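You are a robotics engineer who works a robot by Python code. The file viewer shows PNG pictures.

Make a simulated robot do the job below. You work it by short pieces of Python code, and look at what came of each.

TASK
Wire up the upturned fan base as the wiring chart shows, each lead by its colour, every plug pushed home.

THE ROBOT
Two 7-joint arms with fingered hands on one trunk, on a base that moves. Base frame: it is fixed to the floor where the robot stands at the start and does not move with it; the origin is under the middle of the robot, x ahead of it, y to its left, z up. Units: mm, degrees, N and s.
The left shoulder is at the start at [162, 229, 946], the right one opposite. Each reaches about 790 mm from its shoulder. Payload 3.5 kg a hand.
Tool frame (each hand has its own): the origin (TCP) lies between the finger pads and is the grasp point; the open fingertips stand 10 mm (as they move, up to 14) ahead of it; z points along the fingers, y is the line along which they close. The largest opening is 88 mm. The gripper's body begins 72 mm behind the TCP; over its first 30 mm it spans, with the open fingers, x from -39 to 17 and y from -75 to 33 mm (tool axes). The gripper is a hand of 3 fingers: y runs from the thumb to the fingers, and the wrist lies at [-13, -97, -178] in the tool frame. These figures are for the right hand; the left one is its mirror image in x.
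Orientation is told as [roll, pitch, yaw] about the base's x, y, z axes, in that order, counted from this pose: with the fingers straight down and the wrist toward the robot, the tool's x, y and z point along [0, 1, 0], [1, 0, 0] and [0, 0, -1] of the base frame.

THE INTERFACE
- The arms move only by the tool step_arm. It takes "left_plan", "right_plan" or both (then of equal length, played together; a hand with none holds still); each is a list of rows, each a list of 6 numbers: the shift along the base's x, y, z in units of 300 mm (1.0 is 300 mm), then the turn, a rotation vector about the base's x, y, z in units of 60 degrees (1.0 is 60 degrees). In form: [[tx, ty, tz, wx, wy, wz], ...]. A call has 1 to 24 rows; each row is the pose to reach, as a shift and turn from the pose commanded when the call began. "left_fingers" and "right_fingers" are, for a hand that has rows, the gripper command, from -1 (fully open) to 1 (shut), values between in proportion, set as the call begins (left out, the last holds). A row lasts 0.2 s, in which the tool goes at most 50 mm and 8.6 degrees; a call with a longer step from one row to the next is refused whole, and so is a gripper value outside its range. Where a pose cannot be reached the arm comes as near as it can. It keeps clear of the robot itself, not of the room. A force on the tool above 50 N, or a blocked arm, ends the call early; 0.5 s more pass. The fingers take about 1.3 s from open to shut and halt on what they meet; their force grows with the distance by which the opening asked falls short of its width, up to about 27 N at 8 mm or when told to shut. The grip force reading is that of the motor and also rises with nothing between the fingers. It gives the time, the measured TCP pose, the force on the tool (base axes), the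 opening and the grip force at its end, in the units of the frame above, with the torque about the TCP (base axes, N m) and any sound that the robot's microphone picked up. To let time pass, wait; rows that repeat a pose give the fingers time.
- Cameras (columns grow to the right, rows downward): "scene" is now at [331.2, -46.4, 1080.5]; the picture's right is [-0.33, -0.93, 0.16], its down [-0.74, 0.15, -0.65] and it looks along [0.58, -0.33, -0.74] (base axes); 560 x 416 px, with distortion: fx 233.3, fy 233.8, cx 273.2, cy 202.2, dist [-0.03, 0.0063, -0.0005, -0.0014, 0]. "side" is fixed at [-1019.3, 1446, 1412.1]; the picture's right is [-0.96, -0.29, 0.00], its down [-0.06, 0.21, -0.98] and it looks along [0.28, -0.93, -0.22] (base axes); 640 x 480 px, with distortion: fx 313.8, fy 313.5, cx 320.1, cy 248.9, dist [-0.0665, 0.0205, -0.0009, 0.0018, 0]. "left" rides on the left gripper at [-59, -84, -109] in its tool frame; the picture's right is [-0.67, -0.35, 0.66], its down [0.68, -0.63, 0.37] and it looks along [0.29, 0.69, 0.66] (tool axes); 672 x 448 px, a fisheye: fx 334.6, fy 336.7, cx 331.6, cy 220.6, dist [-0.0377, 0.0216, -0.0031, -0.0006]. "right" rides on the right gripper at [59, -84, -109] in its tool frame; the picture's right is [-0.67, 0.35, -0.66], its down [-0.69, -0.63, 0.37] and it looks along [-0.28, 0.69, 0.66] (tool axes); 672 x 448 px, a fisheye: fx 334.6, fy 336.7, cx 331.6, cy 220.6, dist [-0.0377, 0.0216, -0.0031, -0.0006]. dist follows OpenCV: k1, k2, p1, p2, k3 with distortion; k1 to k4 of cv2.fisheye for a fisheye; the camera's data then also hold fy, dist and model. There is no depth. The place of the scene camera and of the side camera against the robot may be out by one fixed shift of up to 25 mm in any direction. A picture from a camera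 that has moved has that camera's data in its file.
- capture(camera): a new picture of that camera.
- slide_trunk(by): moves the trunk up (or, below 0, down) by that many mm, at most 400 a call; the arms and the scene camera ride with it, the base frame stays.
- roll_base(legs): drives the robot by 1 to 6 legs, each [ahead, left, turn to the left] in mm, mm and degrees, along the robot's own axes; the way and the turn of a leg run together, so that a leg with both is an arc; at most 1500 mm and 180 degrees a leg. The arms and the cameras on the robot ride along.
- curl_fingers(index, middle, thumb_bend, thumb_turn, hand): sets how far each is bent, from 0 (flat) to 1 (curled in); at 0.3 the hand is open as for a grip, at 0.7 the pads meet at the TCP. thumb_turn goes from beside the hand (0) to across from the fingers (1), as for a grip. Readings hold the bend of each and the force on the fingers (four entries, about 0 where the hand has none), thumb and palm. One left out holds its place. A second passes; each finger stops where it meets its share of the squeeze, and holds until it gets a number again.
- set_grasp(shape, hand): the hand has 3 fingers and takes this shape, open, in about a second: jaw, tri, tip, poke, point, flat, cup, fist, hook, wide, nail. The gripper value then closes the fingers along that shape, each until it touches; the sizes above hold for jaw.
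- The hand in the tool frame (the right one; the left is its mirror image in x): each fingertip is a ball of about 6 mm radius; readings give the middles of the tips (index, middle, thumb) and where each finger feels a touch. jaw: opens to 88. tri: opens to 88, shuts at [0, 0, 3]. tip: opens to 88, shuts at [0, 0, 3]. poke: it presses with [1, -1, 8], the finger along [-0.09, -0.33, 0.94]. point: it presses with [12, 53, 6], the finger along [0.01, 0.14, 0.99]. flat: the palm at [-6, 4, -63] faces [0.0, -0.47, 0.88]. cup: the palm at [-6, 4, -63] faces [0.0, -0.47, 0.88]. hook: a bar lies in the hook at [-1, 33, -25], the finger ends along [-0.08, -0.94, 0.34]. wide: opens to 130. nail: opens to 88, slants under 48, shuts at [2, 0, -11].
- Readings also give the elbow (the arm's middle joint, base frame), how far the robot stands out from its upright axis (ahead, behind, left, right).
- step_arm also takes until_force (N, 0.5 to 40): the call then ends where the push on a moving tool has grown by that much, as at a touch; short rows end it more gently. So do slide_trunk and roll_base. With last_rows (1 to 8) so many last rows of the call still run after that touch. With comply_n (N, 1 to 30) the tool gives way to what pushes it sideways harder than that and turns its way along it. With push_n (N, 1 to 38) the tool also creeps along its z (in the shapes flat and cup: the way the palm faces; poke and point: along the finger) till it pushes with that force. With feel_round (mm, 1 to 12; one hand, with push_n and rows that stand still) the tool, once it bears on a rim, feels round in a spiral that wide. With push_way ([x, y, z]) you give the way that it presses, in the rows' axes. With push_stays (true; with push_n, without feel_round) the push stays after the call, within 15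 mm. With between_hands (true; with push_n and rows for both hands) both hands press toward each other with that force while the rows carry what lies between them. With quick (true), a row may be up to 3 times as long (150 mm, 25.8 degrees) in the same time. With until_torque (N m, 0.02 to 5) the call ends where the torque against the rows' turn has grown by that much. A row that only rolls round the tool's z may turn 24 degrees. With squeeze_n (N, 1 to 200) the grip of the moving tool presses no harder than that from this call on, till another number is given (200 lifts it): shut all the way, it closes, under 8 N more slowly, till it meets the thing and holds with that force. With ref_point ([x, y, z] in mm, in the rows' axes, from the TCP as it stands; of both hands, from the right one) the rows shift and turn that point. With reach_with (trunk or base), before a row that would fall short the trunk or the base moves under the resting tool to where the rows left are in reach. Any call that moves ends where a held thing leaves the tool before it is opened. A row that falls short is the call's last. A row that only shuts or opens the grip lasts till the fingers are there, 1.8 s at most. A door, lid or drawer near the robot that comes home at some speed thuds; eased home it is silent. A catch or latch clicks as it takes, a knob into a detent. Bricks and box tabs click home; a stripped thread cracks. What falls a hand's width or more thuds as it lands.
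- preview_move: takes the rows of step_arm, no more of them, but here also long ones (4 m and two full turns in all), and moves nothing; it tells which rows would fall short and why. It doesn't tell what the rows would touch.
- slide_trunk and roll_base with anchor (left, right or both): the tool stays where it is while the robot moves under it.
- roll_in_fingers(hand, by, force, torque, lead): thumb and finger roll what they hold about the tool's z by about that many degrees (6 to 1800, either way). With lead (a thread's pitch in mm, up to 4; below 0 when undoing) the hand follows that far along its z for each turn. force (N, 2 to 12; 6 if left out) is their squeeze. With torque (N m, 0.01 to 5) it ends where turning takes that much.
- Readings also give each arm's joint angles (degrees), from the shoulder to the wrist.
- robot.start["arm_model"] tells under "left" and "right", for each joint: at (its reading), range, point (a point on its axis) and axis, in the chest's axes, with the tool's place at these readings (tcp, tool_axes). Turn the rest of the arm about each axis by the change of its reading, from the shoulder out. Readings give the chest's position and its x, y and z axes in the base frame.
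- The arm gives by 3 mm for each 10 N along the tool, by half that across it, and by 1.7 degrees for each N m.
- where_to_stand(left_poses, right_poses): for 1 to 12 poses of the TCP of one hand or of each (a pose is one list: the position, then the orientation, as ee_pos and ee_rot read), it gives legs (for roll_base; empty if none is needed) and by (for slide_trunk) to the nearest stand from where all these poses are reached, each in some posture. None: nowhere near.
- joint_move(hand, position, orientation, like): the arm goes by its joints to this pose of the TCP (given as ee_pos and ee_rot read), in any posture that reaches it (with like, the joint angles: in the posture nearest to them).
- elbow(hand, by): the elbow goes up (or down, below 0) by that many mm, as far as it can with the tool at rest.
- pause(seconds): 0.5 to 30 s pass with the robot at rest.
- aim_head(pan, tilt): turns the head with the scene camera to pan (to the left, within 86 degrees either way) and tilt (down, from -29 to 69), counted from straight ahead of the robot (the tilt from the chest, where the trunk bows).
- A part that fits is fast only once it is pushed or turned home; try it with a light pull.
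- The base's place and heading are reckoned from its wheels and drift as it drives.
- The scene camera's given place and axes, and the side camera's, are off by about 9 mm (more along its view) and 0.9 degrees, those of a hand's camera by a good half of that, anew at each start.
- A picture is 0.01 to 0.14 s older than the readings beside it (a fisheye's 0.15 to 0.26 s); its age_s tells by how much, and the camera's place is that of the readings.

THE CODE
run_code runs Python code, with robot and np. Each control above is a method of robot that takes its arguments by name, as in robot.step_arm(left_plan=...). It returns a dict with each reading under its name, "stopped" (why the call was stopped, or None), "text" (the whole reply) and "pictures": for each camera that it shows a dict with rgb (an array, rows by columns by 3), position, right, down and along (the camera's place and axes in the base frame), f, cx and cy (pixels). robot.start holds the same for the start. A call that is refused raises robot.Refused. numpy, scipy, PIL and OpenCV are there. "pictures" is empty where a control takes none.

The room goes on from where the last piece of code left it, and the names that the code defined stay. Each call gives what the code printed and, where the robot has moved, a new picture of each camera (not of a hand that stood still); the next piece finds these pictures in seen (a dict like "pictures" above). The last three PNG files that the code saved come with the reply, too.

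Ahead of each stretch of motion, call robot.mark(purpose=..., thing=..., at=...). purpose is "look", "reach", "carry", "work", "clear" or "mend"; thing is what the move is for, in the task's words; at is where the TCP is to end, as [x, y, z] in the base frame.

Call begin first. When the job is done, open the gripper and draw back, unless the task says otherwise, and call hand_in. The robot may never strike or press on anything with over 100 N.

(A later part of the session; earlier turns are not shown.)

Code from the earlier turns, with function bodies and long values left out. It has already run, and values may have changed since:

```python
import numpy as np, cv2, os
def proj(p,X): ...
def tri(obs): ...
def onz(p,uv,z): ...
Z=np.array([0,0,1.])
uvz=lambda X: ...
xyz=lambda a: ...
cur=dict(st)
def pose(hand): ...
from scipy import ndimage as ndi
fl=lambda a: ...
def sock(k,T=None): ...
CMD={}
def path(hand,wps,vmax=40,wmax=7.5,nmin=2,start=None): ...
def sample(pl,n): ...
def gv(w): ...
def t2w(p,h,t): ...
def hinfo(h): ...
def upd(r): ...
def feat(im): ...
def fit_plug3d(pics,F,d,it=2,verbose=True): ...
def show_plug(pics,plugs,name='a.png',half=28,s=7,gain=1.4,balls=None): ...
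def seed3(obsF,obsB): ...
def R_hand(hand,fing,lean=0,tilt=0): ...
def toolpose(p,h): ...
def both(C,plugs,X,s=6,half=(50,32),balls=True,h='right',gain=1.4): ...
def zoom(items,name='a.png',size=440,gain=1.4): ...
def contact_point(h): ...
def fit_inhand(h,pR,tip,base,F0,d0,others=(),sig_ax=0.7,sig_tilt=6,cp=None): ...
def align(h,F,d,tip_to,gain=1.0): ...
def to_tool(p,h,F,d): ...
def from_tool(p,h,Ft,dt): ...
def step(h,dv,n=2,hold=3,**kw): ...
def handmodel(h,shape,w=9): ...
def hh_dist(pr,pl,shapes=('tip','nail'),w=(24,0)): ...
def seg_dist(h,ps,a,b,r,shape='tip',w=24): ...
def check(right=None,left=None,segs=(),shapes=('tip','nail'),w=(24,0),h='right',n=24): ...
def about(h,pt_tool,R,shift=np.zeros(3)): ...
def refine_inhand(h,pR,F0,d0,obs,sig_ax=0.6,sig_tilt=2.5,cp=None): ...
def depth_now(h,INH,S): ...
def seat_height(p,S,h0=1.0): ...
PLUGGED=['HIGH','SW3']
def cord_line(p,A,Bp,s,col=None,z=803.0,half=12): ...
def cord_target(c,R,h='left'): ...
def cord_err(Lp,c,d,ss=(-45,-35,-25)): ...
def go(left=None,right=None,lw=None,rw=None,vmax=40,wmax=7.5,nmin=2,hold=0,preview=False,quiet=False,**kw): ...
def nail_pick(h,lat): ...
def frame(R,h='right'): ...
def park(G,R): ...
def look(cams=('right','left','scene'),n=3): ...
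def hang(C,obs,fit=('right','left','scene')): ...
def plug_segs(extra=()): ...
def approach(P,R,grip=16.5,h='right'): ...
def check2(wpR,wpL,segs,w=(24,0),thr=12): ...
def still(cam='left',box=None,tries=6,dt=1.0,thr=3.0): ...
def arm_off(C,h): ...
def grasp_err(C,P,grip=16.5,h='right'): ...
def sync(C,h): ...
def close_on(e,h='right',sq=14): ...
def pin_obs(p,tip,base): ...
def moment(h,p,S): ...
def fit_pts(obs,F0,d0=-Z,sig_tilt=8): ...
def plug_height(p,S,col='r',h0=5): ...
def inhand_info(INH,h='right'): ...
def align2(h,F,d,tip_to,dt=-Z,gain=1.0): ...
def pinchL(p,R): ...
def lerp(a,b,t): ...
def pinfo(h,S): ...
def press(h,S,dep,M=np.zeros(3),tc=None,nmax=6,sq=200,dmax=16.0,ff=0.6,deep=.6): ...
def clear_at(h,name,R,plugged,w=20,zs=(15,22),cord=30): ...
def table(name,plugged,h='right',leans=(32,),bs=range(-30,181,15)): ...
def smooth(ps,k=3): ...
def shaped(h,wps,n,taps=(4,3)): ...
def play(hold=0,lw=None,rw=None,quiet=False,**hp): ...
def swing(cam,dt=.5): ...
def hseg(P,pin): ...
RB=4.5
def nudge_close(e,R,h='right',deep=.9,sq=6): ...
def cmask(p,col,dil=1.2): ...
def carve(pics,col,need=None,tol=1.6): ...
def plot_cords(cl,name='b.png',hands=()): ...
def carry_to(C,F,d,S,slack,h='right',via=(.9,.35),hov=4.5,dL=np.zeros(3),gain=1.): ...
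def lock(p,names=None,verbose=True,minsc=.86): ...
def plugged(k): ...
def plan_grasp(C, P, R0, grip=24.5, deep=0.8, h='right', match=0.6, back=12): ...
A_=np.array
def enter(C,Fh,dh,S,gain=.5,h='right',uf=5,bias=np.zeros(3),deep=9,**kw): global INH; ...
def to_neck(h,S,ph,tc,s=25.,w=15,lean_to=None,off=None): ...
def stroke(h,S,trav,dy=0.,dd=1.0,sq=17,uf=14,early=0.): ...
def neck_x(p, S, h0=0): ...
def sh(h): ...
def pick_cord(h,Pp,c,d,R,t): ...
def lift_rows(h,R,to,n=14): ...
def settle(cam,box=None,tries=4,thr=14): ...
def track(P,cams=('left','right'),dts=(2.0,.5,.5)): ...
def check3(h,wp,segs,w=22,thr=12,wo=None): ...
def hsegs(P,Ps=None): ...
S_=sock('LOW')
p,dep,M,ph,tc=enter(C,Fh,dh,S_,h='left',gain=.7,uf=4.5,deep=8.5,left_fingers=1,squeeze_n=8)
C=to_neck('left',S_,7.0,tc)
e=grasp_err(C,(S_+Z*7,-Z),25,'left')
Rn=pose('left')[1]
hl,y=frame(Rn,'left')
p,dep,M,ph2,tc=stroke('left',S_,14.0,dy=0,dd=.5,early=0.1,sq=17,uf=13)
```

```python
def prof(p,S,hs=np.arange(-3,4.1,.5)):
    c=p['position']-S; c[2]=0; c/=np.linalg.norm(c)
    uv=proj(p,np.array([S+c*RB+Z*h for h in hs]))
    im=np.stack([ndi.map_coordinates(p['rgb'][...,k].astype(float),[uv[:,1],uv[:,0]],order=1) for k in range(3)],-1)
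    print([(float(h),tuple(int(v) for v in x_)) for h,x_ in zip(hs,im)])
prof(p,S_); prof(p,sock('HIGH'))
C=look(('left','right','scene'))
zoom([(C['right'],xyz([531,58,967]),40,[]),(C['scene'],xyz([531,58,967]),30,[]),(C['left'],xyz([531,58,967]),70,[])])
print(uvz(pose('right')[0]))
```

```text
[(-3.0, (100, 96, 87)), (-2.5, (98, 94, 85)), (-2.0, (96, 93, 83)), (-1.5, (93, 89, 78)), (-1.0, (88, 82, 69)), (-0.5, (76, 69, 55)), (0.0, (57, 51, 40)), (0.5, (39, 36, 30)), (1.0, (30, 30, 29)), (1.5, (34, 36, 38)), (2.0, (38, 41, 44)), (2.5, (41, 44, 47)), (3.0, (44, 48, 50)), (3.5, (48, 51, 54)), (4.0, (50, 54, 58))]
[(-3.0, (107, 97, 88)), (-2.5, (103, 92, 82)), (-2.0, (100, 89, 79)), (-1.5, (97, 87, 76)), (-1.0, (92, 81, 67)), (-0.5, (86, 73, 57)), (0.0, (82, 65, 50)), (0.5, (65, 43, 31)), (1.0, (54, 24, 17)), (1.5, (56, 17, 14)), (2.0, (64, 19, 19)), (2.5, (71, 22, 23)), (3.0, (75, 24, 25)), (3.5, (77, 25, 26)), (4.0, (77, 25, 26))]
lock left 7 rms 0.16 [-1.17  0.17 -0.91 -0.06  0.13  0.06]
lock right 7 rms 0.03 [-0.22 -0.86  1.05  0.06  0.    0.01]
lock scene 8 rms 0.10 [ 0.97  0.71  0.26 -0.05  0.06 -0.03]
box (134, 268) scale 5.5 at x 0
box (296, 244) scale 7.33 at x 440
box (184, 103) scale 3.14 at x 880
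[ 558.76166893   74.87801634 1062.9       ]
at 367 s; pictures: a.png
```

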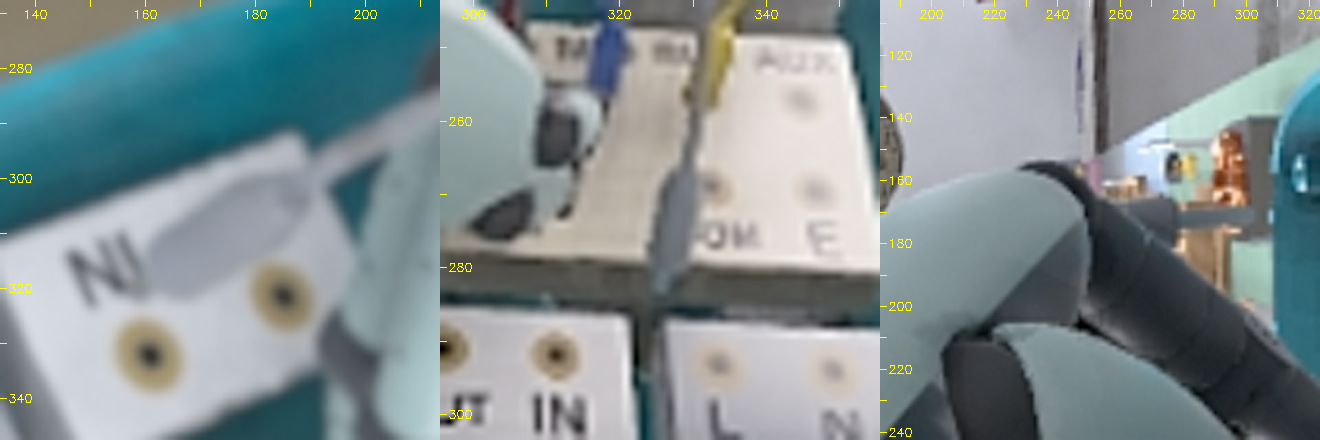

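```python
plugged('LOW')
Ps=hang(C,{'right':(175,310),'scene':(327.5,274)},fit=('right','scene'))
pH,RHc=pose('right'); offS=RHc.T@(Ps[0]-pH); print(uvz(Ps[0]-pH))
S_=sock('SW1'); table('SW1',PLUGGED,'left',leans=(35,),bs=range(75,136,9))
RI=R_hand('left',-102,35); RH=R_hand('right',98,0,14)
Fw=xyz([568,134,946]); pHw=Fw-RH@offS; print('holder',uvz(pHw))
Gw=Fw+Z*17; wait=Gw-RI[:,2]*70-RI[:,1]*20; print('wait',uvz(wait))
p0,R0=pose('left'); CMD['left']=(p0,R0); hl,y=frame(R0,'left')
wl=[(p0+Z*9+hl*8,R0),(p0+Z*30+hl*28-y*6,R0),(wait,RI)]
L=[(p0,R0)]*2+sample(path('left',wl),10)
CMD['right']=CMD.get('right') or (pH,RHc)
Rr=[CMD['right']]*5+shaped('right',[(pHw,RH)],8)
L+= [L[-1]]*(len(Rr)-len(L))
for a,b in zip(L,Rr):
    F=b[0]+b[1]@offS
    print(uvz(a[0]).round(),uvz(F).round(),'hh',hh_dist(b,a,('nail','tip'),(0,18))[0],'short',seg_dist('left',a,F-Z*14,F+Z*80,4.5,'tip',18),[(nm,float(dd[0]),dd[1]) for nm,a_,b_,r_ in plug_segs() for dd in [seg_dist('left',a,a_,b_,r_,'tip',18)] if dd[0]<6])
print('strand',np.linalg.norm(pHw+Z*11-sock('LOW')-Z*30),np.linalg.norm(pH+Z*11-sock('LOW')-Z*30))
print('grasp hh',hh_dist((pHw,RH),(Gw,RI),('nail','tip'),(0,22)))
```

```text
F [530.5  58.  951.8] d [-0.076  0.031 -0.997] tilt 4.7
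[ -28.26934041  -16.87703437 -111.10073833]
SW1 left 35 [(-75, 3.5), (-84, 6.2), (-93, 10.7), (-102, 16.1), (-111, 13.9), (-120, 11.8), (-129, 9.6)]
holder [ 601.13620501  139.9100275  1056.88023921]
wait [ 532.88526476  161.91067928 1020.3406431 ]
[580.  87. 927.] [531.  57. 953.] hh 42.7 short (np.float64(9.3), 'ix0') [('LOW', 1.6, 'ix2')]
[580.  87. 927.] [531.  57. 953.] hh 42.7 short (np.float64(9.3), 'ix0') [('LOW', 1.6, 'ix2')]
[577.  89. 931.] [531.  57. 953.] hh 41.7 short (np.float64(7.9), 'ix0') [('LOW', 2.2, 'ix2')]
[568.  97. 943.] [531.  57. 953.] hh 42.7 short (np.float64(7.0), 'ix0') []
[562. 105. 954.] [531.  57. 953.] hh 46.6 short (np.float64(12.3), 'ix0') []
[556. 114. 965.] [531.  57. 953.] hh 44.9 short (np.float64(19.3), 'ix0') []
[551. 123. 975.] [532.  58. 953.] hh 41.7 short (np.float64(25.5), 'ix0') []
[547. 132. 986.] [534.  62. 953.] hh 40.0 short (np.float64(29.8), 'md0') []
[543. 141. 996.] [537.  69. 952.] hh 39.6 short (np.float64(31.8), 'md0') []
[ 538.  150. 1007.] [541.  78. 951.] hh 39.7 short (np.float64(32.5), 'md0') []
[ 534.  159. 1017.] [546.  89. 950.] hh 43.3 short (np.float64(34.1), 'md0') []
[ 533.  162. 1020.] [552. 101. 949.] hh 48.1 short (np.float64(32.0), 'md0') []
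[ 533.  162. 1020.] [557. 112. 948.] hh 53.4 short (np.float64(29.9), 'md0') []
[ 533.  162. 1020.] [562. 121. 947.] hh 57.1 short (np.float64(28.5), 'ix1') []
[ 533.  162. 1020.] [565. 128. 947.] hh 59.9 short (np.float64(28.6), 'ix2') []
[ 533.  162. 1020.] [567. 132. 946.] hh 61.6 short (np.float64(28.5), 'ix2') []
[ 533.  162. 1020.] [568. 134. 946.] hh 62.4 short (np.float64(28.5), 'ix2') []
[ 533.  162. 1020.] [568. 134. 946.] hh 62.5 short (np.float64(28.6), 'ix2') []
strand 148.14207478631738 144.3352366351983
grasp hh (np.float64(28.7), 'ix0', 'wrist')
at 367 s; pictures: none, as the robot has not moved
```

```python
robot.mark(purpose='reach',thing='second plug of the grey lead',at=fl(wait))
r=play(left=L,right=Rr,lw=20)
upd(robot.pause(seconds=3.0))
C=look()
zoom([(C['left'],Fw+Z*15,60,[(Fw,-Z)]),(C['right'],Fw+Z*15,40,[(Fw,-Z)]),(C['scene'],Fw+Z*15,30,[(Fw,-Z)])])
```

```text
left 18 max step 16 mm 3.1 deg
right 18 max step 12 mm 3.0 deg
left uvz [ 533.8  160.9 1019.5] rot [34.9, 0.0, -124.9] F [ 0.  -0.5  0. ] w 19.8 gf 0.1 q [ 63.  47. -26. 141. 102. -97.   7.] el [ 457.  512. 1009.]
right uvz [ 600.4  140.7 1056. ] rot [-0.4, -13.6, 75.1] F [-1.  -0.1 -0.4] w 0.0 gf 8.7 q [ 84.  42. -43.  99. 131. -82.  -3.] el [ 515. -229. 1091.]
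lock right 5 rms 0.04 [-0.88 -0.84 -1.41  0.04 -0.06 -0.  ]
lock left 8 rms 0.13 [-1.16  0.39 -1.29 -0.07  0.09  0.01]
lock scene 10 rms 0.10 [ 0.98  0.62  0.06 -0.06  0.05 -0.03]
box (343, 219) scale 3.67 at x 0
box (135, 267) scale 5.5 at x 440
box (247, 223) scale 7.33 at x 880
at 376 s; pictures: scene, right, left, side, a.png
```

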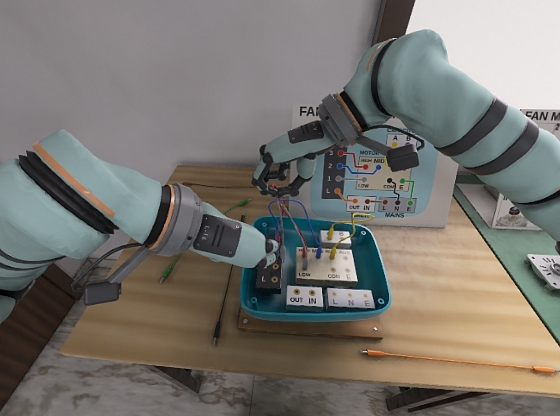

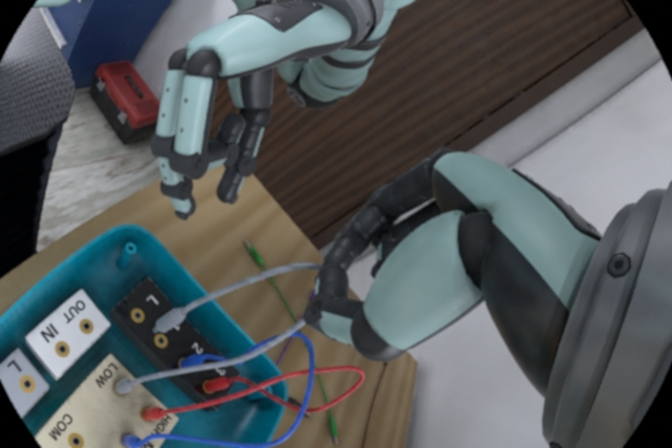

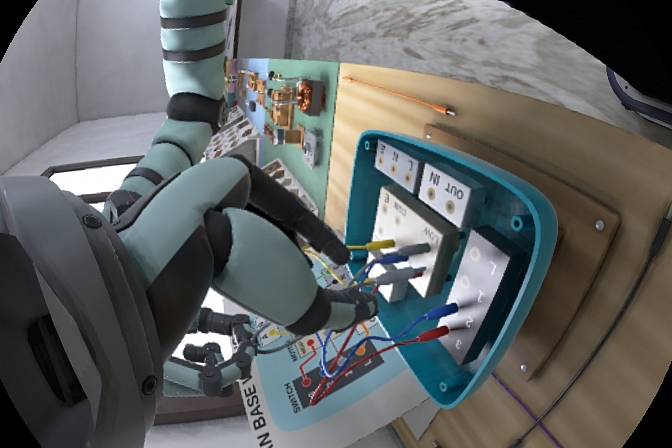

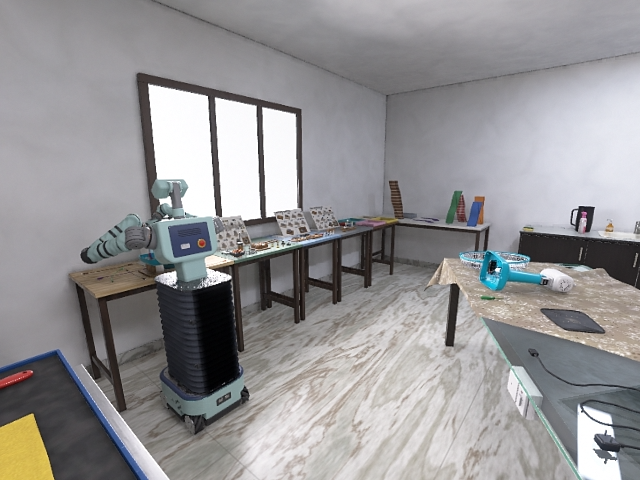

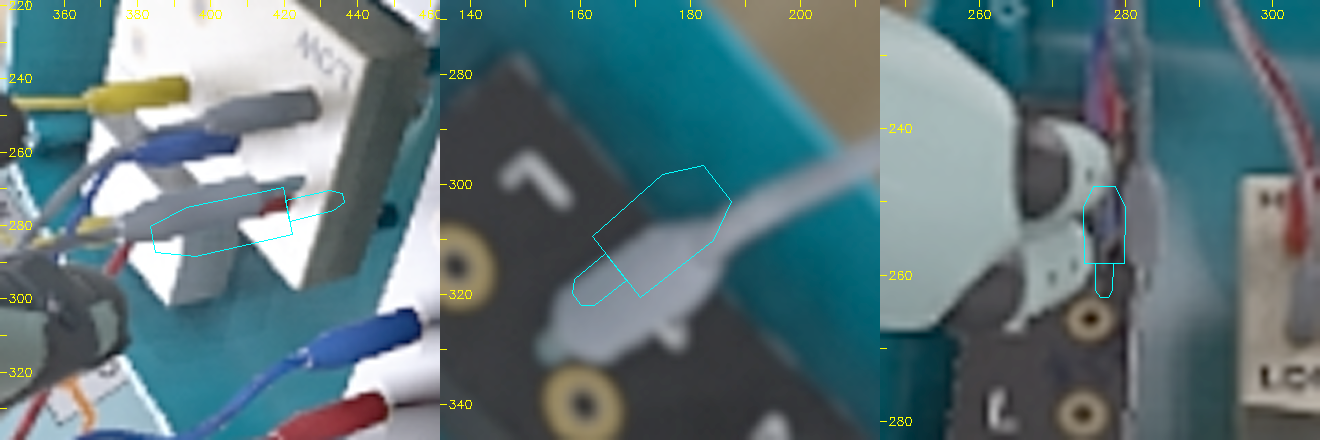

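```python
P=fit_pts([(C['left'],-13.6,(425,268),.7),(C['left'],30,(377,280),1),(C['right'],-13.6,(154.5,330),1),(C['right'],30,(184,310.5),1.5),(C['scene'],15,(282.3,252),.5,True)],Fw)
upd(robot.pause(seconds=.8)); C=look()
zoom([(C['left'],P[0]+Z*12,45,[P]),(C['right'],P[0]+Z*12,30,[P]),(C['scene'],P[0]+Z*12,22,[P])])
```

```text
chi2 5.7 F [570.1 125.2 948.1] d [-0.016 -0.051 -0.999]
lock right 5 rms 0.04 [-0.88 -0.84 -1.41  0.04 -0.06 -0.  ]
lock left 8 rms 0.14 [-1.21  0.4  -1.35 -0.08  0.1   0.01]
lock scene 10 rms 0.10 [ 0.96  0.61  0.02 -0.06  0.05 -0.02]
box (352, 229) scale 4.89 at x 0
box (138, 289) scale 7.33 at x 440
box (260, 230) scale 10.0 at x 880
at 376 s; pictures: scene, side, a.png
```

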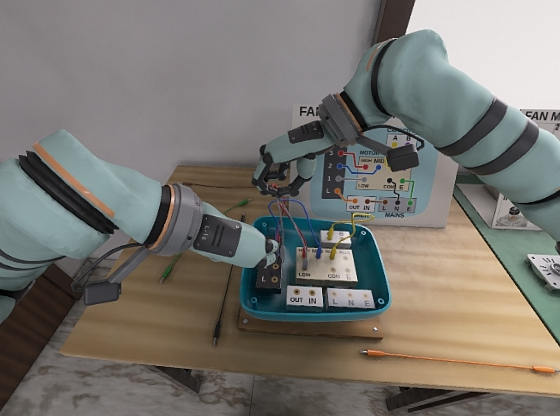

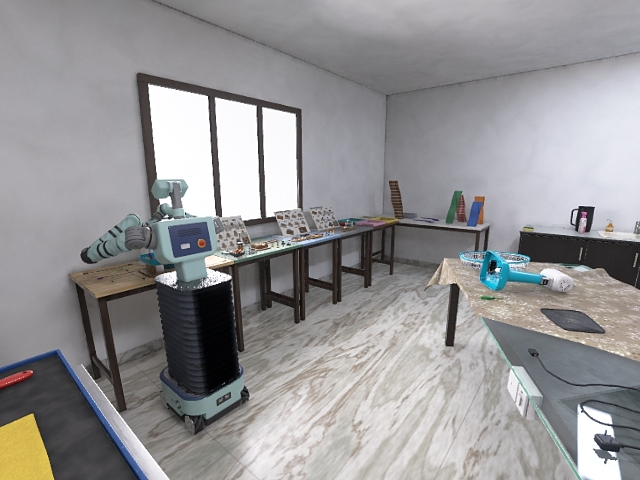

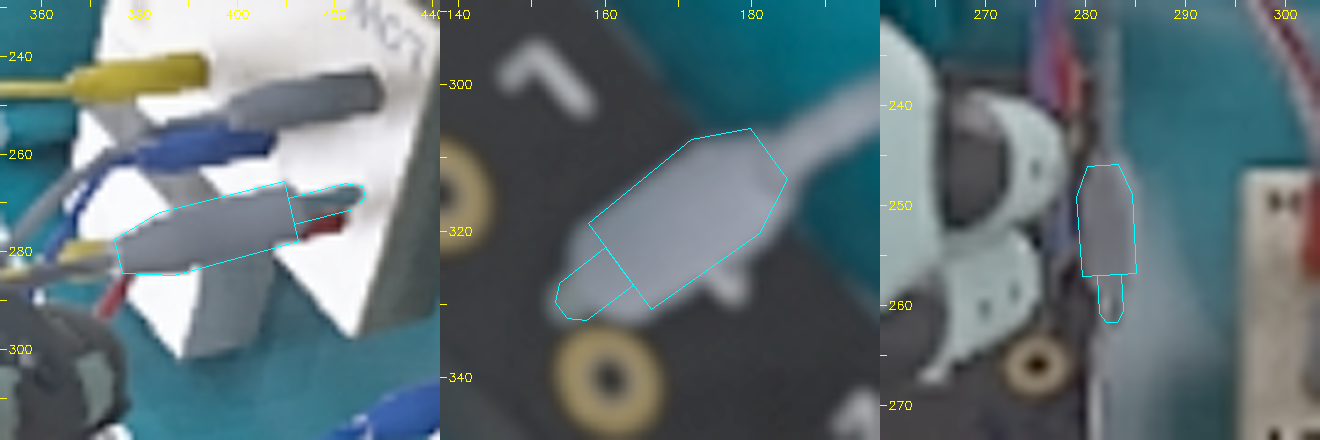

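```python
P=fit_plug3d([C['right'],C['left']],*P,it=2)
G,RG,wp=plan_grasp(C,P,RI,grip=17,deep=.8,h='left')
check3('left',wp,hsegs(P),w=20)
zoom([(C['left'],P[0]+Z*12,45,[P]),(C['right'],P[0]+Z*12,30,[P]),(C['scene'],P[0]+Z*12,22,[P])])
```

```text
F [570.5 124.3 947.2] d [-0.03  -0.078 -0.997] tilt 4.8
in-hand lean 35.8 ytilt 1.9
hands 24.3 ('ix0', 'wrist')
  hang 3.5 ('th2', 14) end 3.5
box (352, 229) scale 4.89 at x 0
box (137, 291) scale 7.33 at x 440
box (261, 231) scale 10.0 at x 880
at 376 s; pictures: a.png
```

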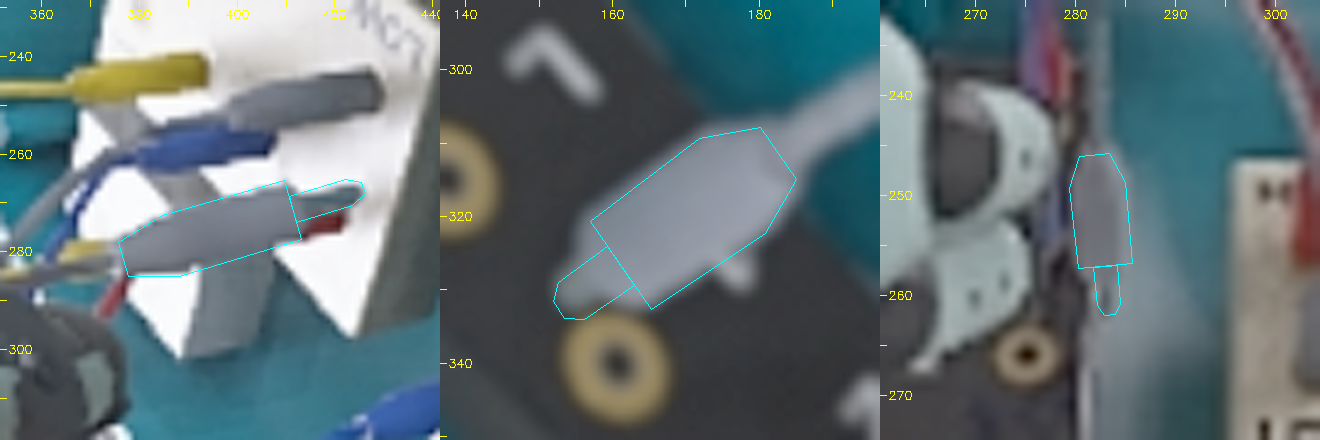

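```python
robot.mark(purpose='reach',thing='second plug of the grey lead',at=fl(wp[-1][0]))
r=go(left=wp,vmax=22,hold=2)
C=look()
P2=fit_plug3d([C['right'],C['left']],*P,it=2)
e=grasp_err(C,P2,17,'left')
both(C,[P2],P2[0]+Z*12,h='left')
```

```text
left uvz [570.7 127.2 963.4] rot [34.8, -2.6, -124.8] F [0.3 0.4 0.3] w 19.8 gf 0.1 q [ 54.  36. -30. 132.  88. -94.  -5.] el [450. 471. 946.]
lock right 3 rms 0.02 [-0.65 -1.08 -0.02  0.03 -0.02  0.03]
lock left 8 rms 0.10 [-1.23  0.68 -0.49 -0.08  0.04  0.06]
lock scene 9 rms 0.11 [ 0.9   0.75  0.3  -0.05  0.07 -0.02]
F [572.5 122.1 947. ] d [ 0.039 -0.093 -0.995] tilt 5.8
err lean 0.1 fingers 2.9 up 0.7 tips [ 0.4 -0.4  2.6]
at 378 s; pictures: scene, left, side, a.png
```

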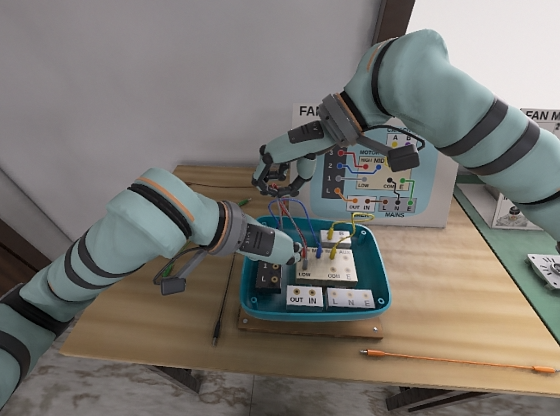

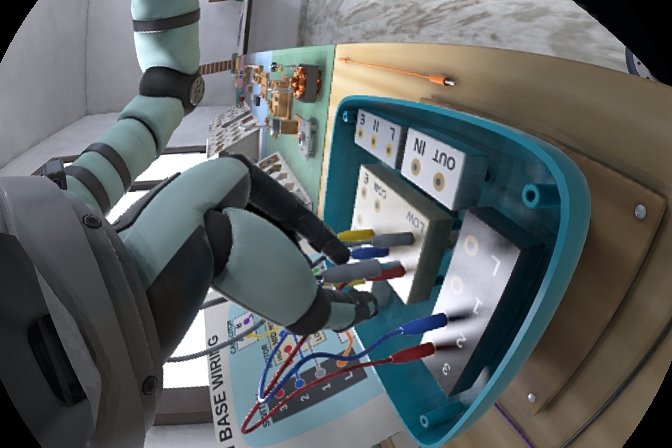

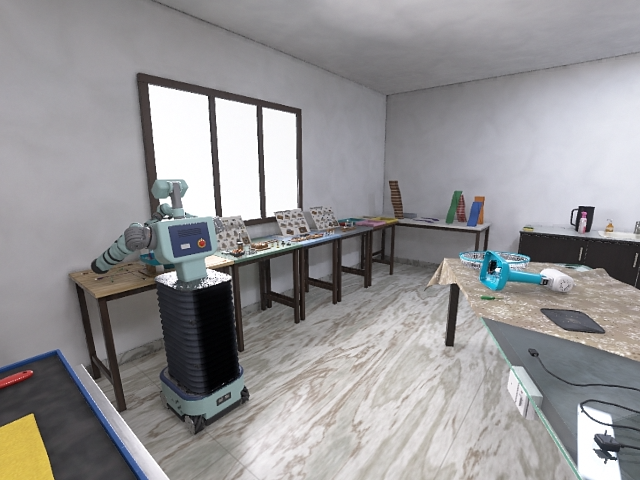

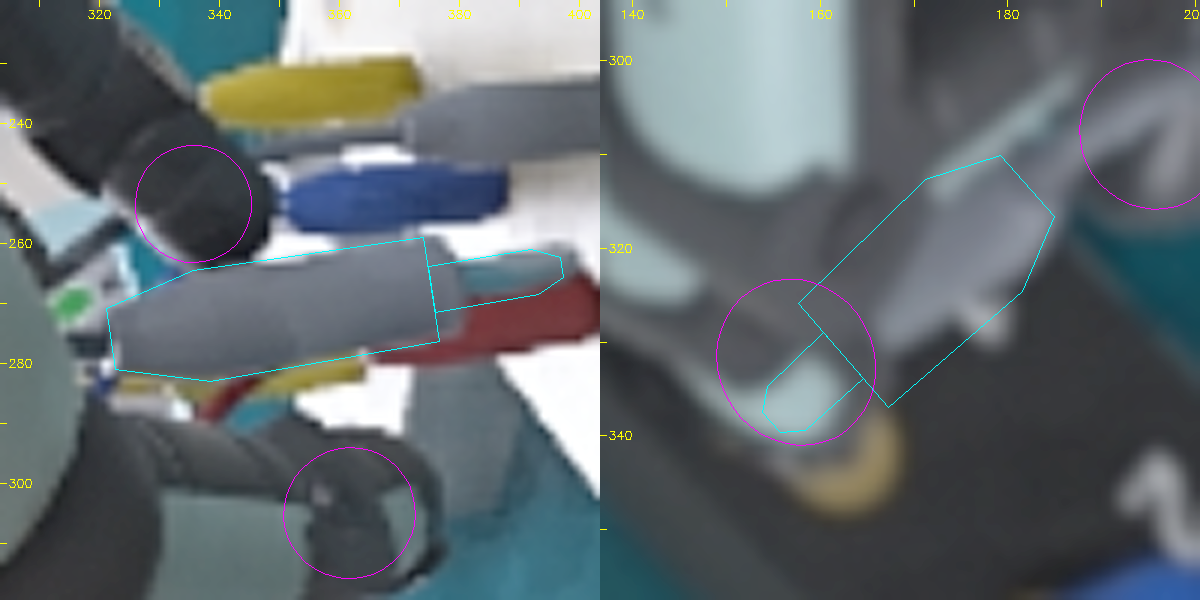

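```python
print('old P px',proj(C['left'],P[0]+P[1]*13.6),proj(C['left'],P[0]-P[1]*30),proj(C['right'],P[0]-P[1]*30))
P2=fit_pts([(C['left'],-13.6,(399.3,263.7),.5),(C['left'],2,(374.5,267.7),.4,True),(C['left'],30,(322,276.5),.7),(C['right'],30,(182.7,313.3),.8),(C['right'],15,(173.5,321.5),.8,True)],P[0],P[1],sig_tilt=3)
e=grasp_err(C,P2,17,'left')
both(C,[P2],P2[0]+Z*12,h='left')
```

```text
old P px [399.63665636 262.17775083] [322.63270893 278.33231738] [184.0437881  311.50504997]
chi2 2.2 F [571.5 123.4 946.9] d [-0.006 -0.054 -0.999]
err lean 0.4 fingers 2.4 up 0.6 tips [ 0.4 -0.4  2.6]
at 378 s; pictures: a.png
```

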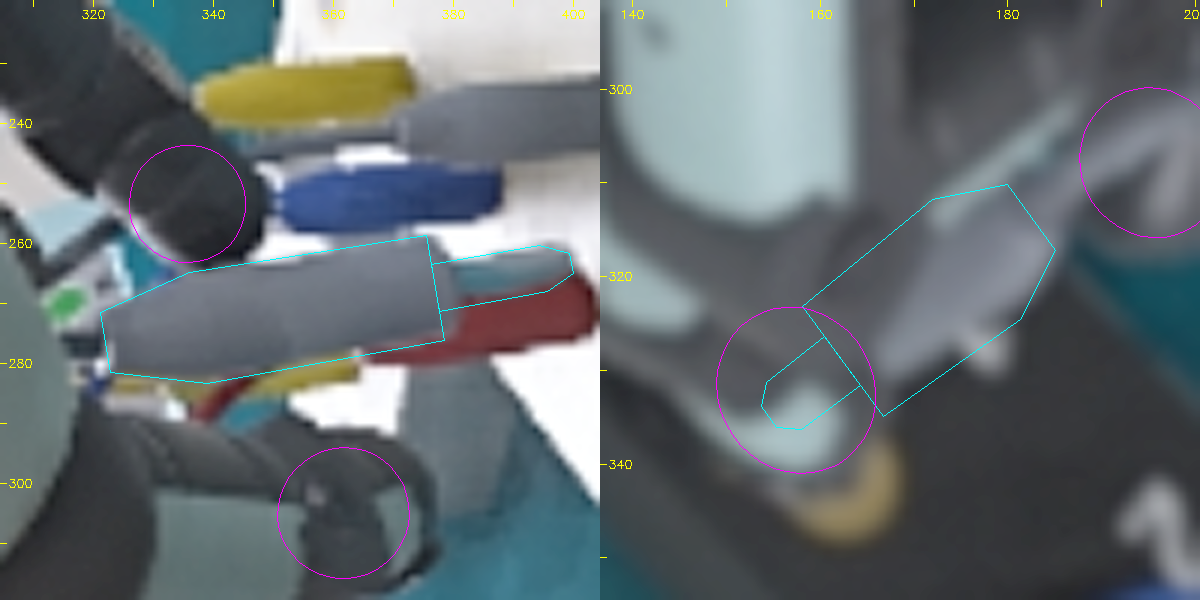

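```python
nudge_close(e*.8,RG,'left',deep=.45)
C=look()
both(C,[P2],P2[0]+Z*8,h='left')
```

```text
{'grip_width': 0.3, 'grip_force': 5.3, 'finger forces': [6.1, 0.0, 0.0, 0.0, 6.4, 0.1], 'fingertips': [[-1.2, 7.3, 4.5], [7.0, -2.6, -45.4], [-0.4, -7.4, 2.6]], 'touch': [[-2.7, 3.9, 2.0], None, [-1.3, -3.8, 2.0]]}
lock right 3 rms 0.02 [-0.77 -1.34 -0.01  0.03 -0.02  0.04]
lock left 6 rms 0.13 [-1.67  1.46 -0.56 -0.06 -0.02  0.03]
lock scene 10 rms 0.11 [ 0.91  0.67  0.19 -0.05  0.06 -0.03]
at 380 s; pictures: scene, left, side, a.png
```

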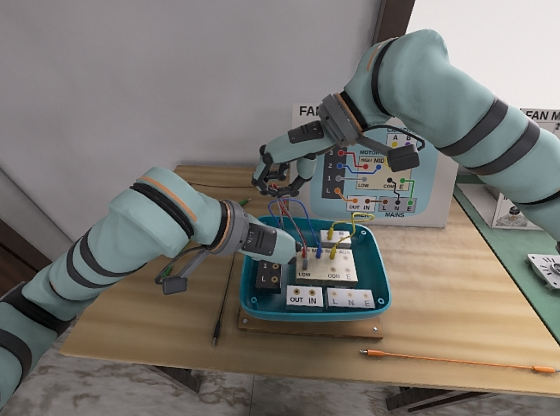

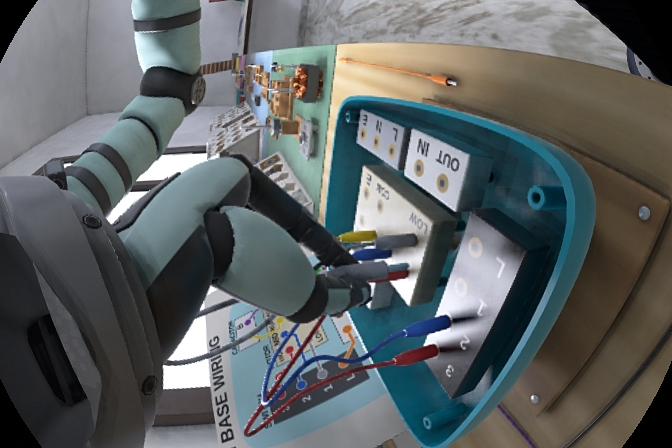

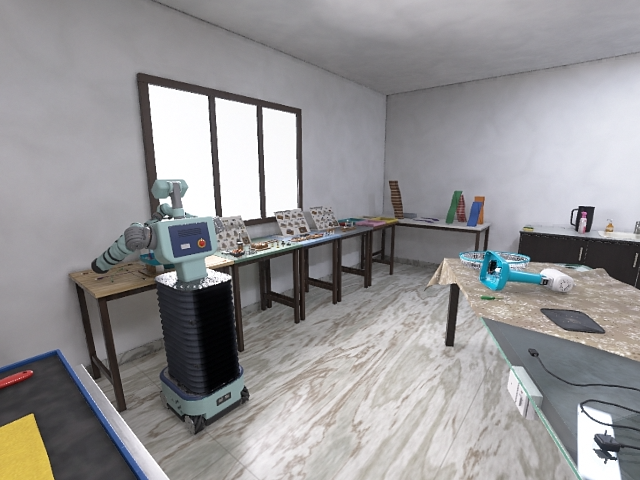

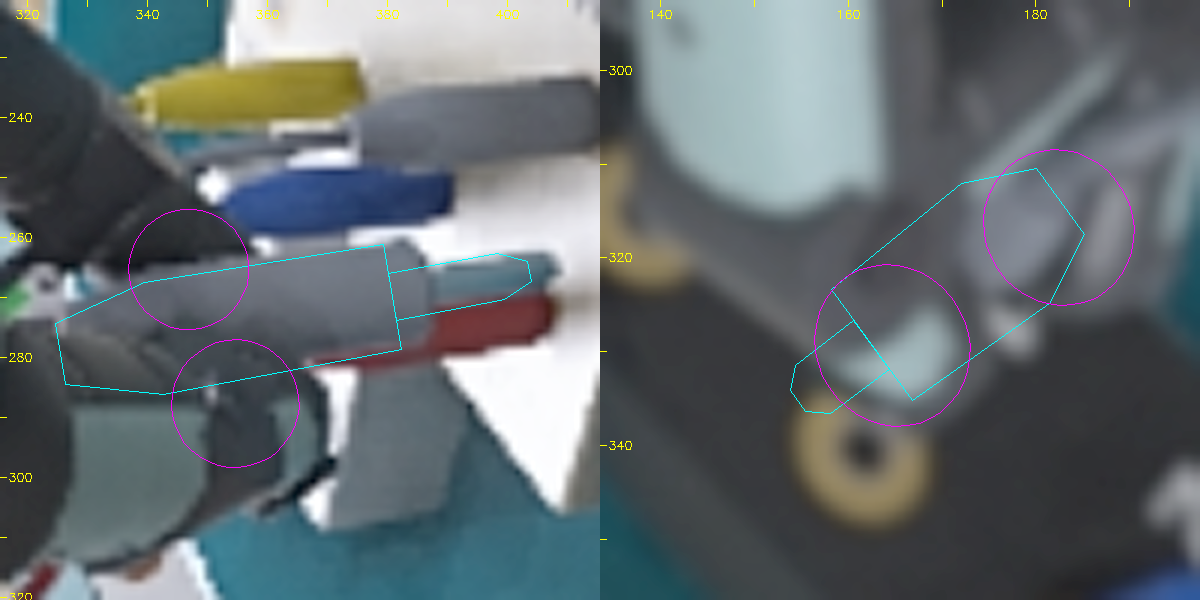

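```python
cp=A_([-3.0,0.2,1.2])
F,d=refine_inhand('left',C['left'],*P2,pin_obs(C['left'],(408.3,265.3),(390,268.2))+[(C['left'],18,A_([351,275.2]),.6,True)],sig_tilt=4,sig_ax=1.2,cp=cp)
zoom([(C['left'],F+Z*8,50,[(F,d)]),(C['right'],F+Z*15,30,[(F,d)]),(C['scene'],F+Z*5,22,[(F,d)])])
INH=to_tool(C['left'],'left',F,d); print(INH)
```

```text
chi2 5.6 tip [569.26 125.37 931.86] sd [0.97 1.21 0.91] d [-0.034  0.    -0.999] tilt 2.0 grip at 18.2
box (320, 221) scale 4.4 at x 0
box (140, 289) scale 7.33 at x 440
box (260, 234) scale 10.0 at x 880
(array([-13.38457834,  -1.79584673,  16.14194069]), array([-0.60030393, -0.03919601,  0.79881091]))
at 380 s; pictures: a.png
```

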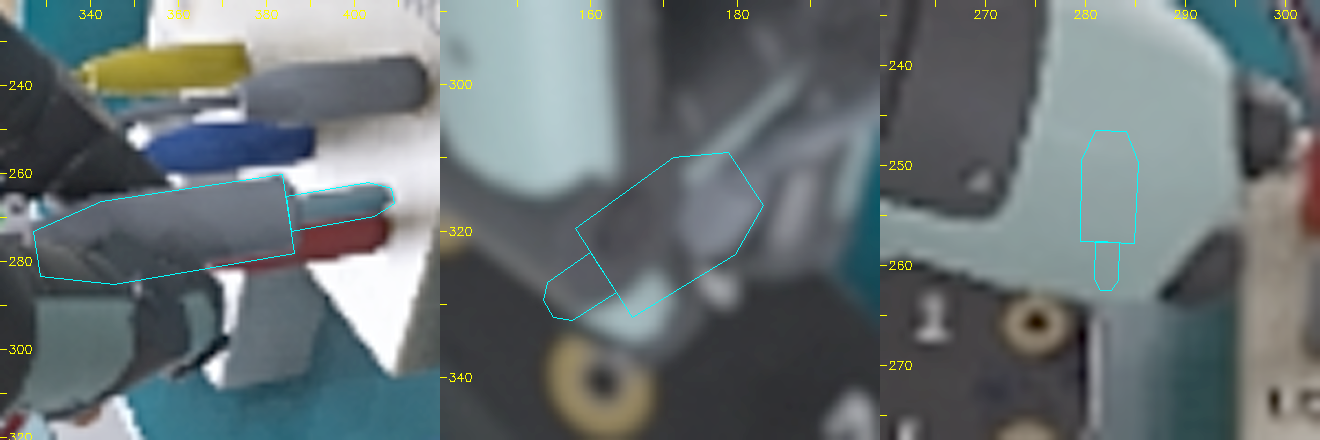

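```python
wpI,wpH=carry_to(C,F,d,S_,slack=14,h='left',gain=.6,dL=xyz([-4,-8,0]))
print('long strand',np.linalg.norm(wpH[-1][0]+Z*11-sock('LOW')-Z*30),uvz(wpH[-1][0]))
```

```text
move [ 10.3  13.  -25.7] strand now 97 seated 100
 hands (np.float64(23.7), 'ix0', 'wrist') [('SW2', 14.1, 'th2')]
 hands (np.float64(25.8), 'ix0', 'wrist') [('SW2', 11.6, 'th2')]
long strand 116.47592696020553 [ 607.4145787   144.91250208 1017.16444202]
at 380 s; pictures: none, as the robot has not moved
```

```python
wpI,wpH=carry_to(C,F,d,S_,slack=27,h='left',gain=.6,dL=xyz([-4,-8,0]))
robot.mark(purpose='carry',thing='second plug of the grey lead to switch 1',at=fl(wpI[-1][0]))
r=go(left=wpI,right=wpH,vmax=14,hold=2); hinfo('left')
C=look(); Fh,dh=t2w(C['left'],'left',INH[0]),toolpose(C['left'],'left')[1]@INH[1]
print(uvz(Fh+14*dh-S_))
zoom([(C['left'],Fh-Z*4,42,[(Fh,dh)]),(C['right'],Fh,30,[(Fh,dh)]),(C['scene'],Fh-Z*5,18,[(Fh,dh)])],size=500)
```

```text
move [ 10.3  13.  -25.7] strand now 97 seated 87
 hands (np.float64(24.7), 'ix0', 'wrist') [('SW2', 14.1, 'th2')]
 hands (np.float64(23.9), 'ix0', 'wrist') [('SW2', 11.6, 'th2')]
left uvz [581.6 138.9 940.5] rot [36.2, -2.7, -125.1] F [0.4 0.1 0.6] w 0.3 gf 5.6 q [ 49.  36. -29. 131.  85. -90. -12.] el [425. 486. 927.]
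right uvz [ 604.4  145.8 1004. ] rot [-0.4, -13.6, 75.1] F [0.  0.2 0.3] w 0.0 gf 8.7 q [ 79.  40. -45.  99. 125. -79.  -7.] el [ 511. -224. 1054.]
{'grip_width': 0.3, 'grip_force': 5.6, 'finger forces': [6.3, 0.1, 0.0, 0.1, 6.5, 0.1], 'fingertips': [[-2.1, 5.6, 4.1], [7.0, -1.6, -49.1], [-0.4, -8.8, 3.1]], 'touch': [[-1.5, 2.6, 2.7], None, [-0.6, -4.4, 2.0]]}
lock right 5 rms 0.11 [-0.41 -1.82 -1.58 -0.08 -0.    0.09]
lock left 8 rms 0.14 [-0.21  0.1  -1.99  0.   -0.02  0.09]
lock scene 8 rms 0.12 [ 0.76  0.54 -0.11 -0.06  0.08 -0.02]
[-0.7500286   0.68262489  4.98444466]
box (350, 226) scale 5.95 at x 0
box (159, 281) scale 8.33 at x 500
box (256, 243) scale 13.89 at x 1000
at 382 s; pictures: scene, right, left, side, a.png
```

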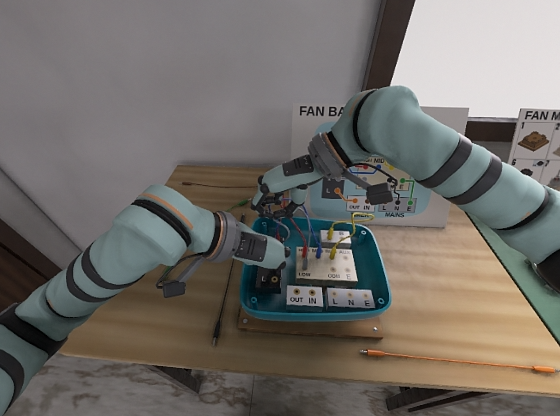

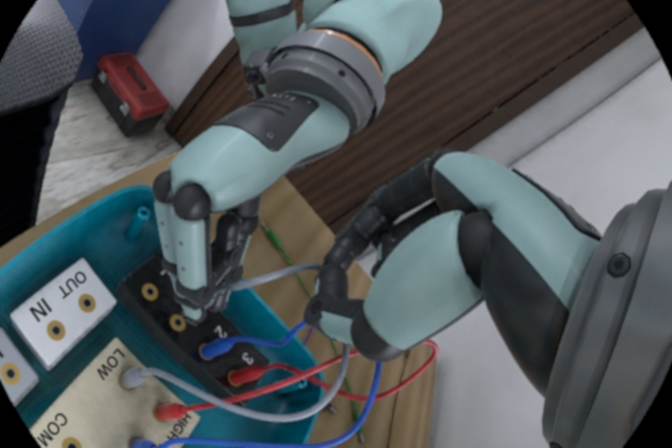

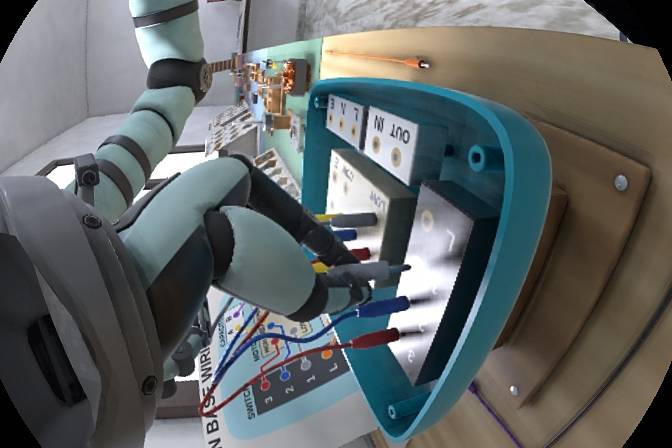

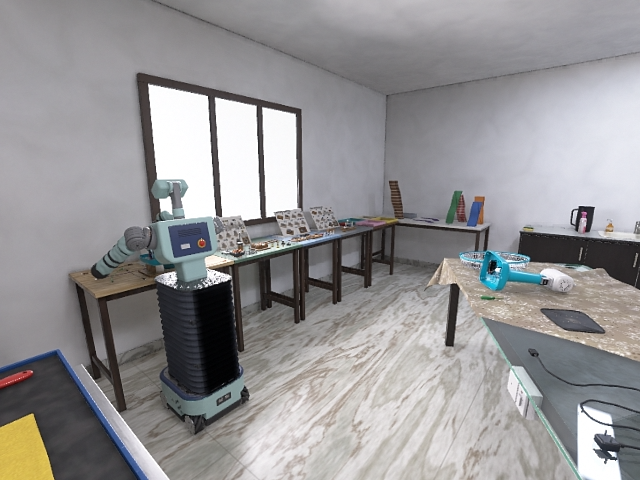

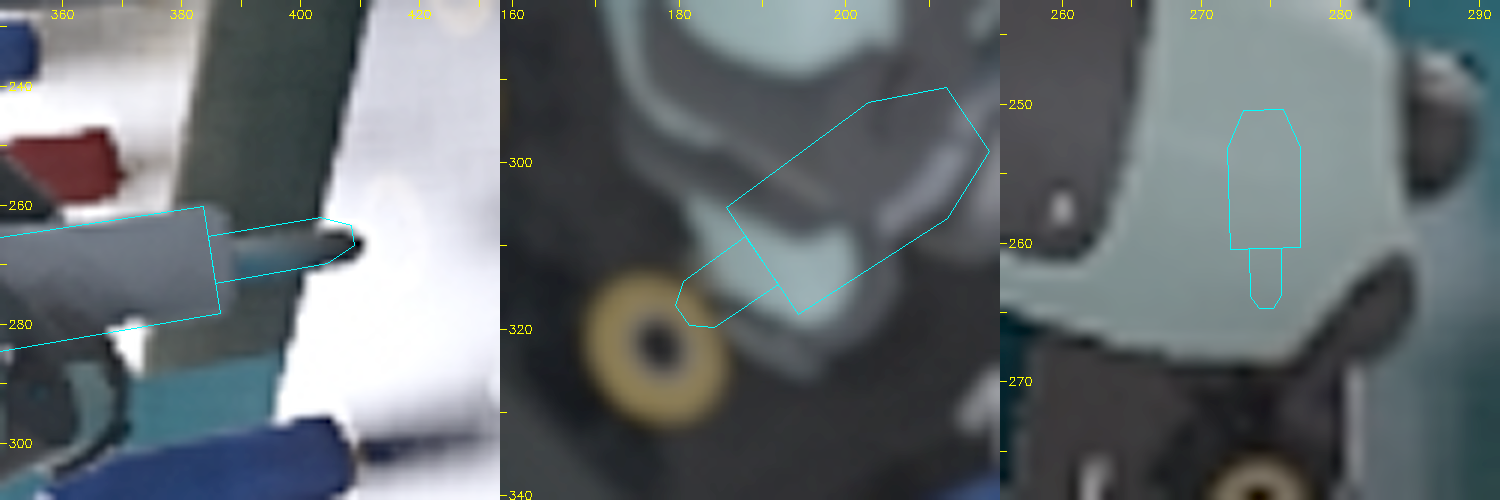

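```python
C=look(n=6)
zoom([(C['right'],A_([190,315]),20,[]),(C['left'],A_([410,266]),22,[])],size=700,gain=1.8)
print(proj(C['right'],S_),proj(C['left'],S_),C['right']['det'].keys(),C['left']['det'].keys())
for c in ('left','right'): v=S_-C[c]['position']; print(c,uvz(v/np.linalg.norm(v)).round(2),np.linalg.norm(v))
print([proj(C['right'],t).round(1) for t in t2w(C['left'],'left',cur['left_fingertips'])])
```

```text
lock right 5 rms 0.11 [-0.4  -1.84 -1.59 -0.08 -0.    0.09]
lock left 8 rms 0.15 [-0.18  0.09 -1.93  0.01 -0.03  0.09]
lock scene 8 rms 0.12 [ 0.76  0.54 -0.1  -0.06  0.08 -0.02]
box (170, 295) scale 17.5 at x 0
box (388, 244) scale 15.91 at x 700
[177.5621713  322.10465391] [415.80981926 264.2200778 ] dict_keys(['SW1', 'SWL', 'OUT', 'IN', 'L']) dict_keys(['AUX', 'COM', 'ME', 'OUT', 'IN', 'L', 'N', 'E'])
left [ 0.53 -0.66 -0.54] 177.5166815047697
right [ 0.09  0.49 -0.87] 217.92310847073654
[array([196.4, 311.1]), array([229. , 224.6]), array([215.4, 300.3])]
at 382 s; pictures: a.png
```

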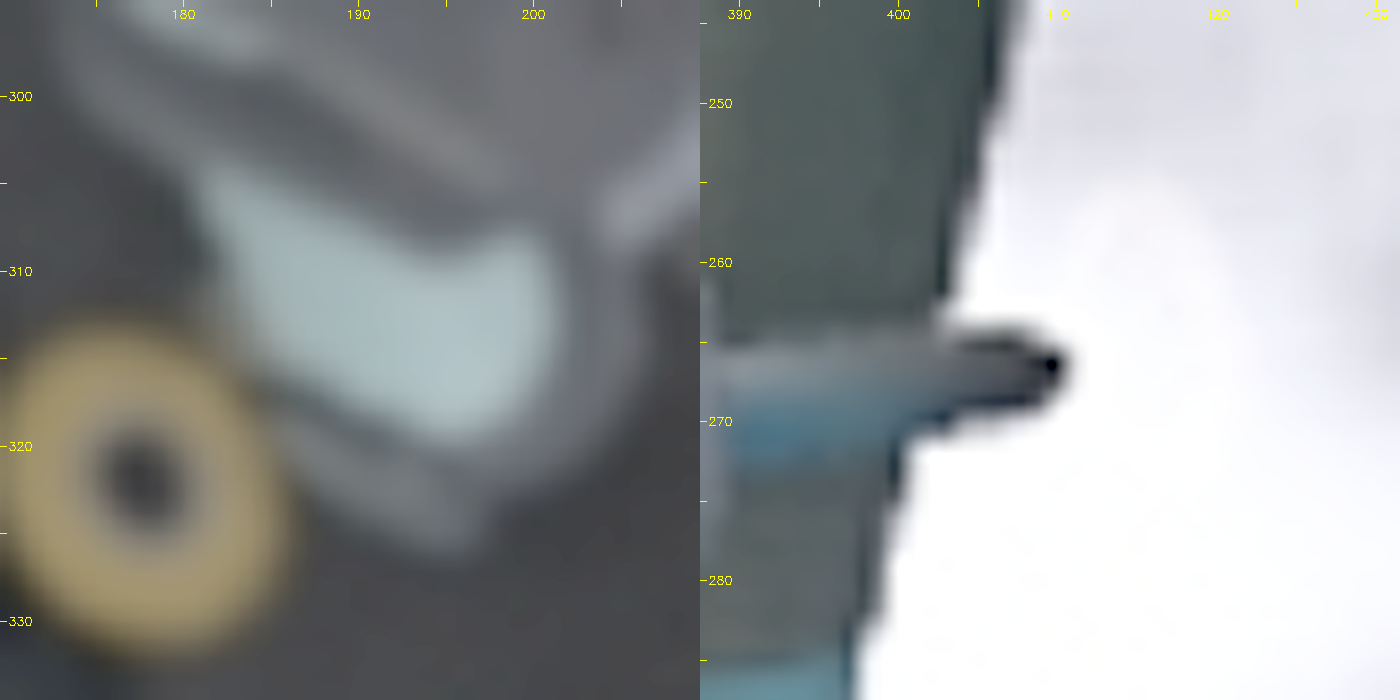

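```python
for uv in [(183.3,313.5),(184,312),(185,314),(182,315)]:
    X,e_=tri([(C['left'],(410.9,266.6)),(C['right'],uv)]); print(uv,uvz(X-S_).round(1),np.round(e_,1))
# ray of the left camera through the tip
pl=C['left']; X0=onz(pl,(410.9,266.6),S_[2]+5); v=(X0-pl['position']); v/=np.linalg.norm(v)
for t in (-6,-4,-2,0,2): X=X0+v*t; print(t,uvz(X-S_).round(1),proj(C['right'],X).round(1),proj(C['scene'],X).round(1))
def width(p,F,d,s):
    c=proj(p,F-d*s); t=proj(p,F-d*(s+2))-c; t/=np.linalg.norm(t); n=A_([-t[1],t[0]]); ks=np.arange(-14,14.1,.1); uv=c+ks[:,None]*n
    return ks,np.stack([ndi.map_coordinates(p['rgb'][...,k].astype(float),[uv[:,1],uv[:,0]],order=1) for k in range(3)],-1)
zoom([(C['left'],A_([372,272]),45,[])],size=900,gain=1.5)
```

```text
(183.3, 313.5) [-1.8  4.   6. ] [0.3 0.3]
(184, 312) [-2.3  4.7  6.6] [0.5 0.5]
(185, 314) [-1.3  4.2  6.2] [0.9 0.9]
(182, 315) [-1.5  3.1  5.3] [0. 0.]
-6 [-4.4  6.7  8.1] [183.7 306.7] [271.2 265.4]
-4 [-3.3  5.3  7.1] [183.  309.7] [272.  265.2]
-2 [-2.3  4.   6. ] [182.4 312.8] [272.8 265. ]
0 [-1.2  2.7  5. ] [181.7 315.8] [273.5 264.9]
2 [-0.1  1.4  4. ] [181.1 318.9] [274.3 264.7]
box (327, 227) scale 10.0 at x 0
at 382 s; pictures: a.png
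```

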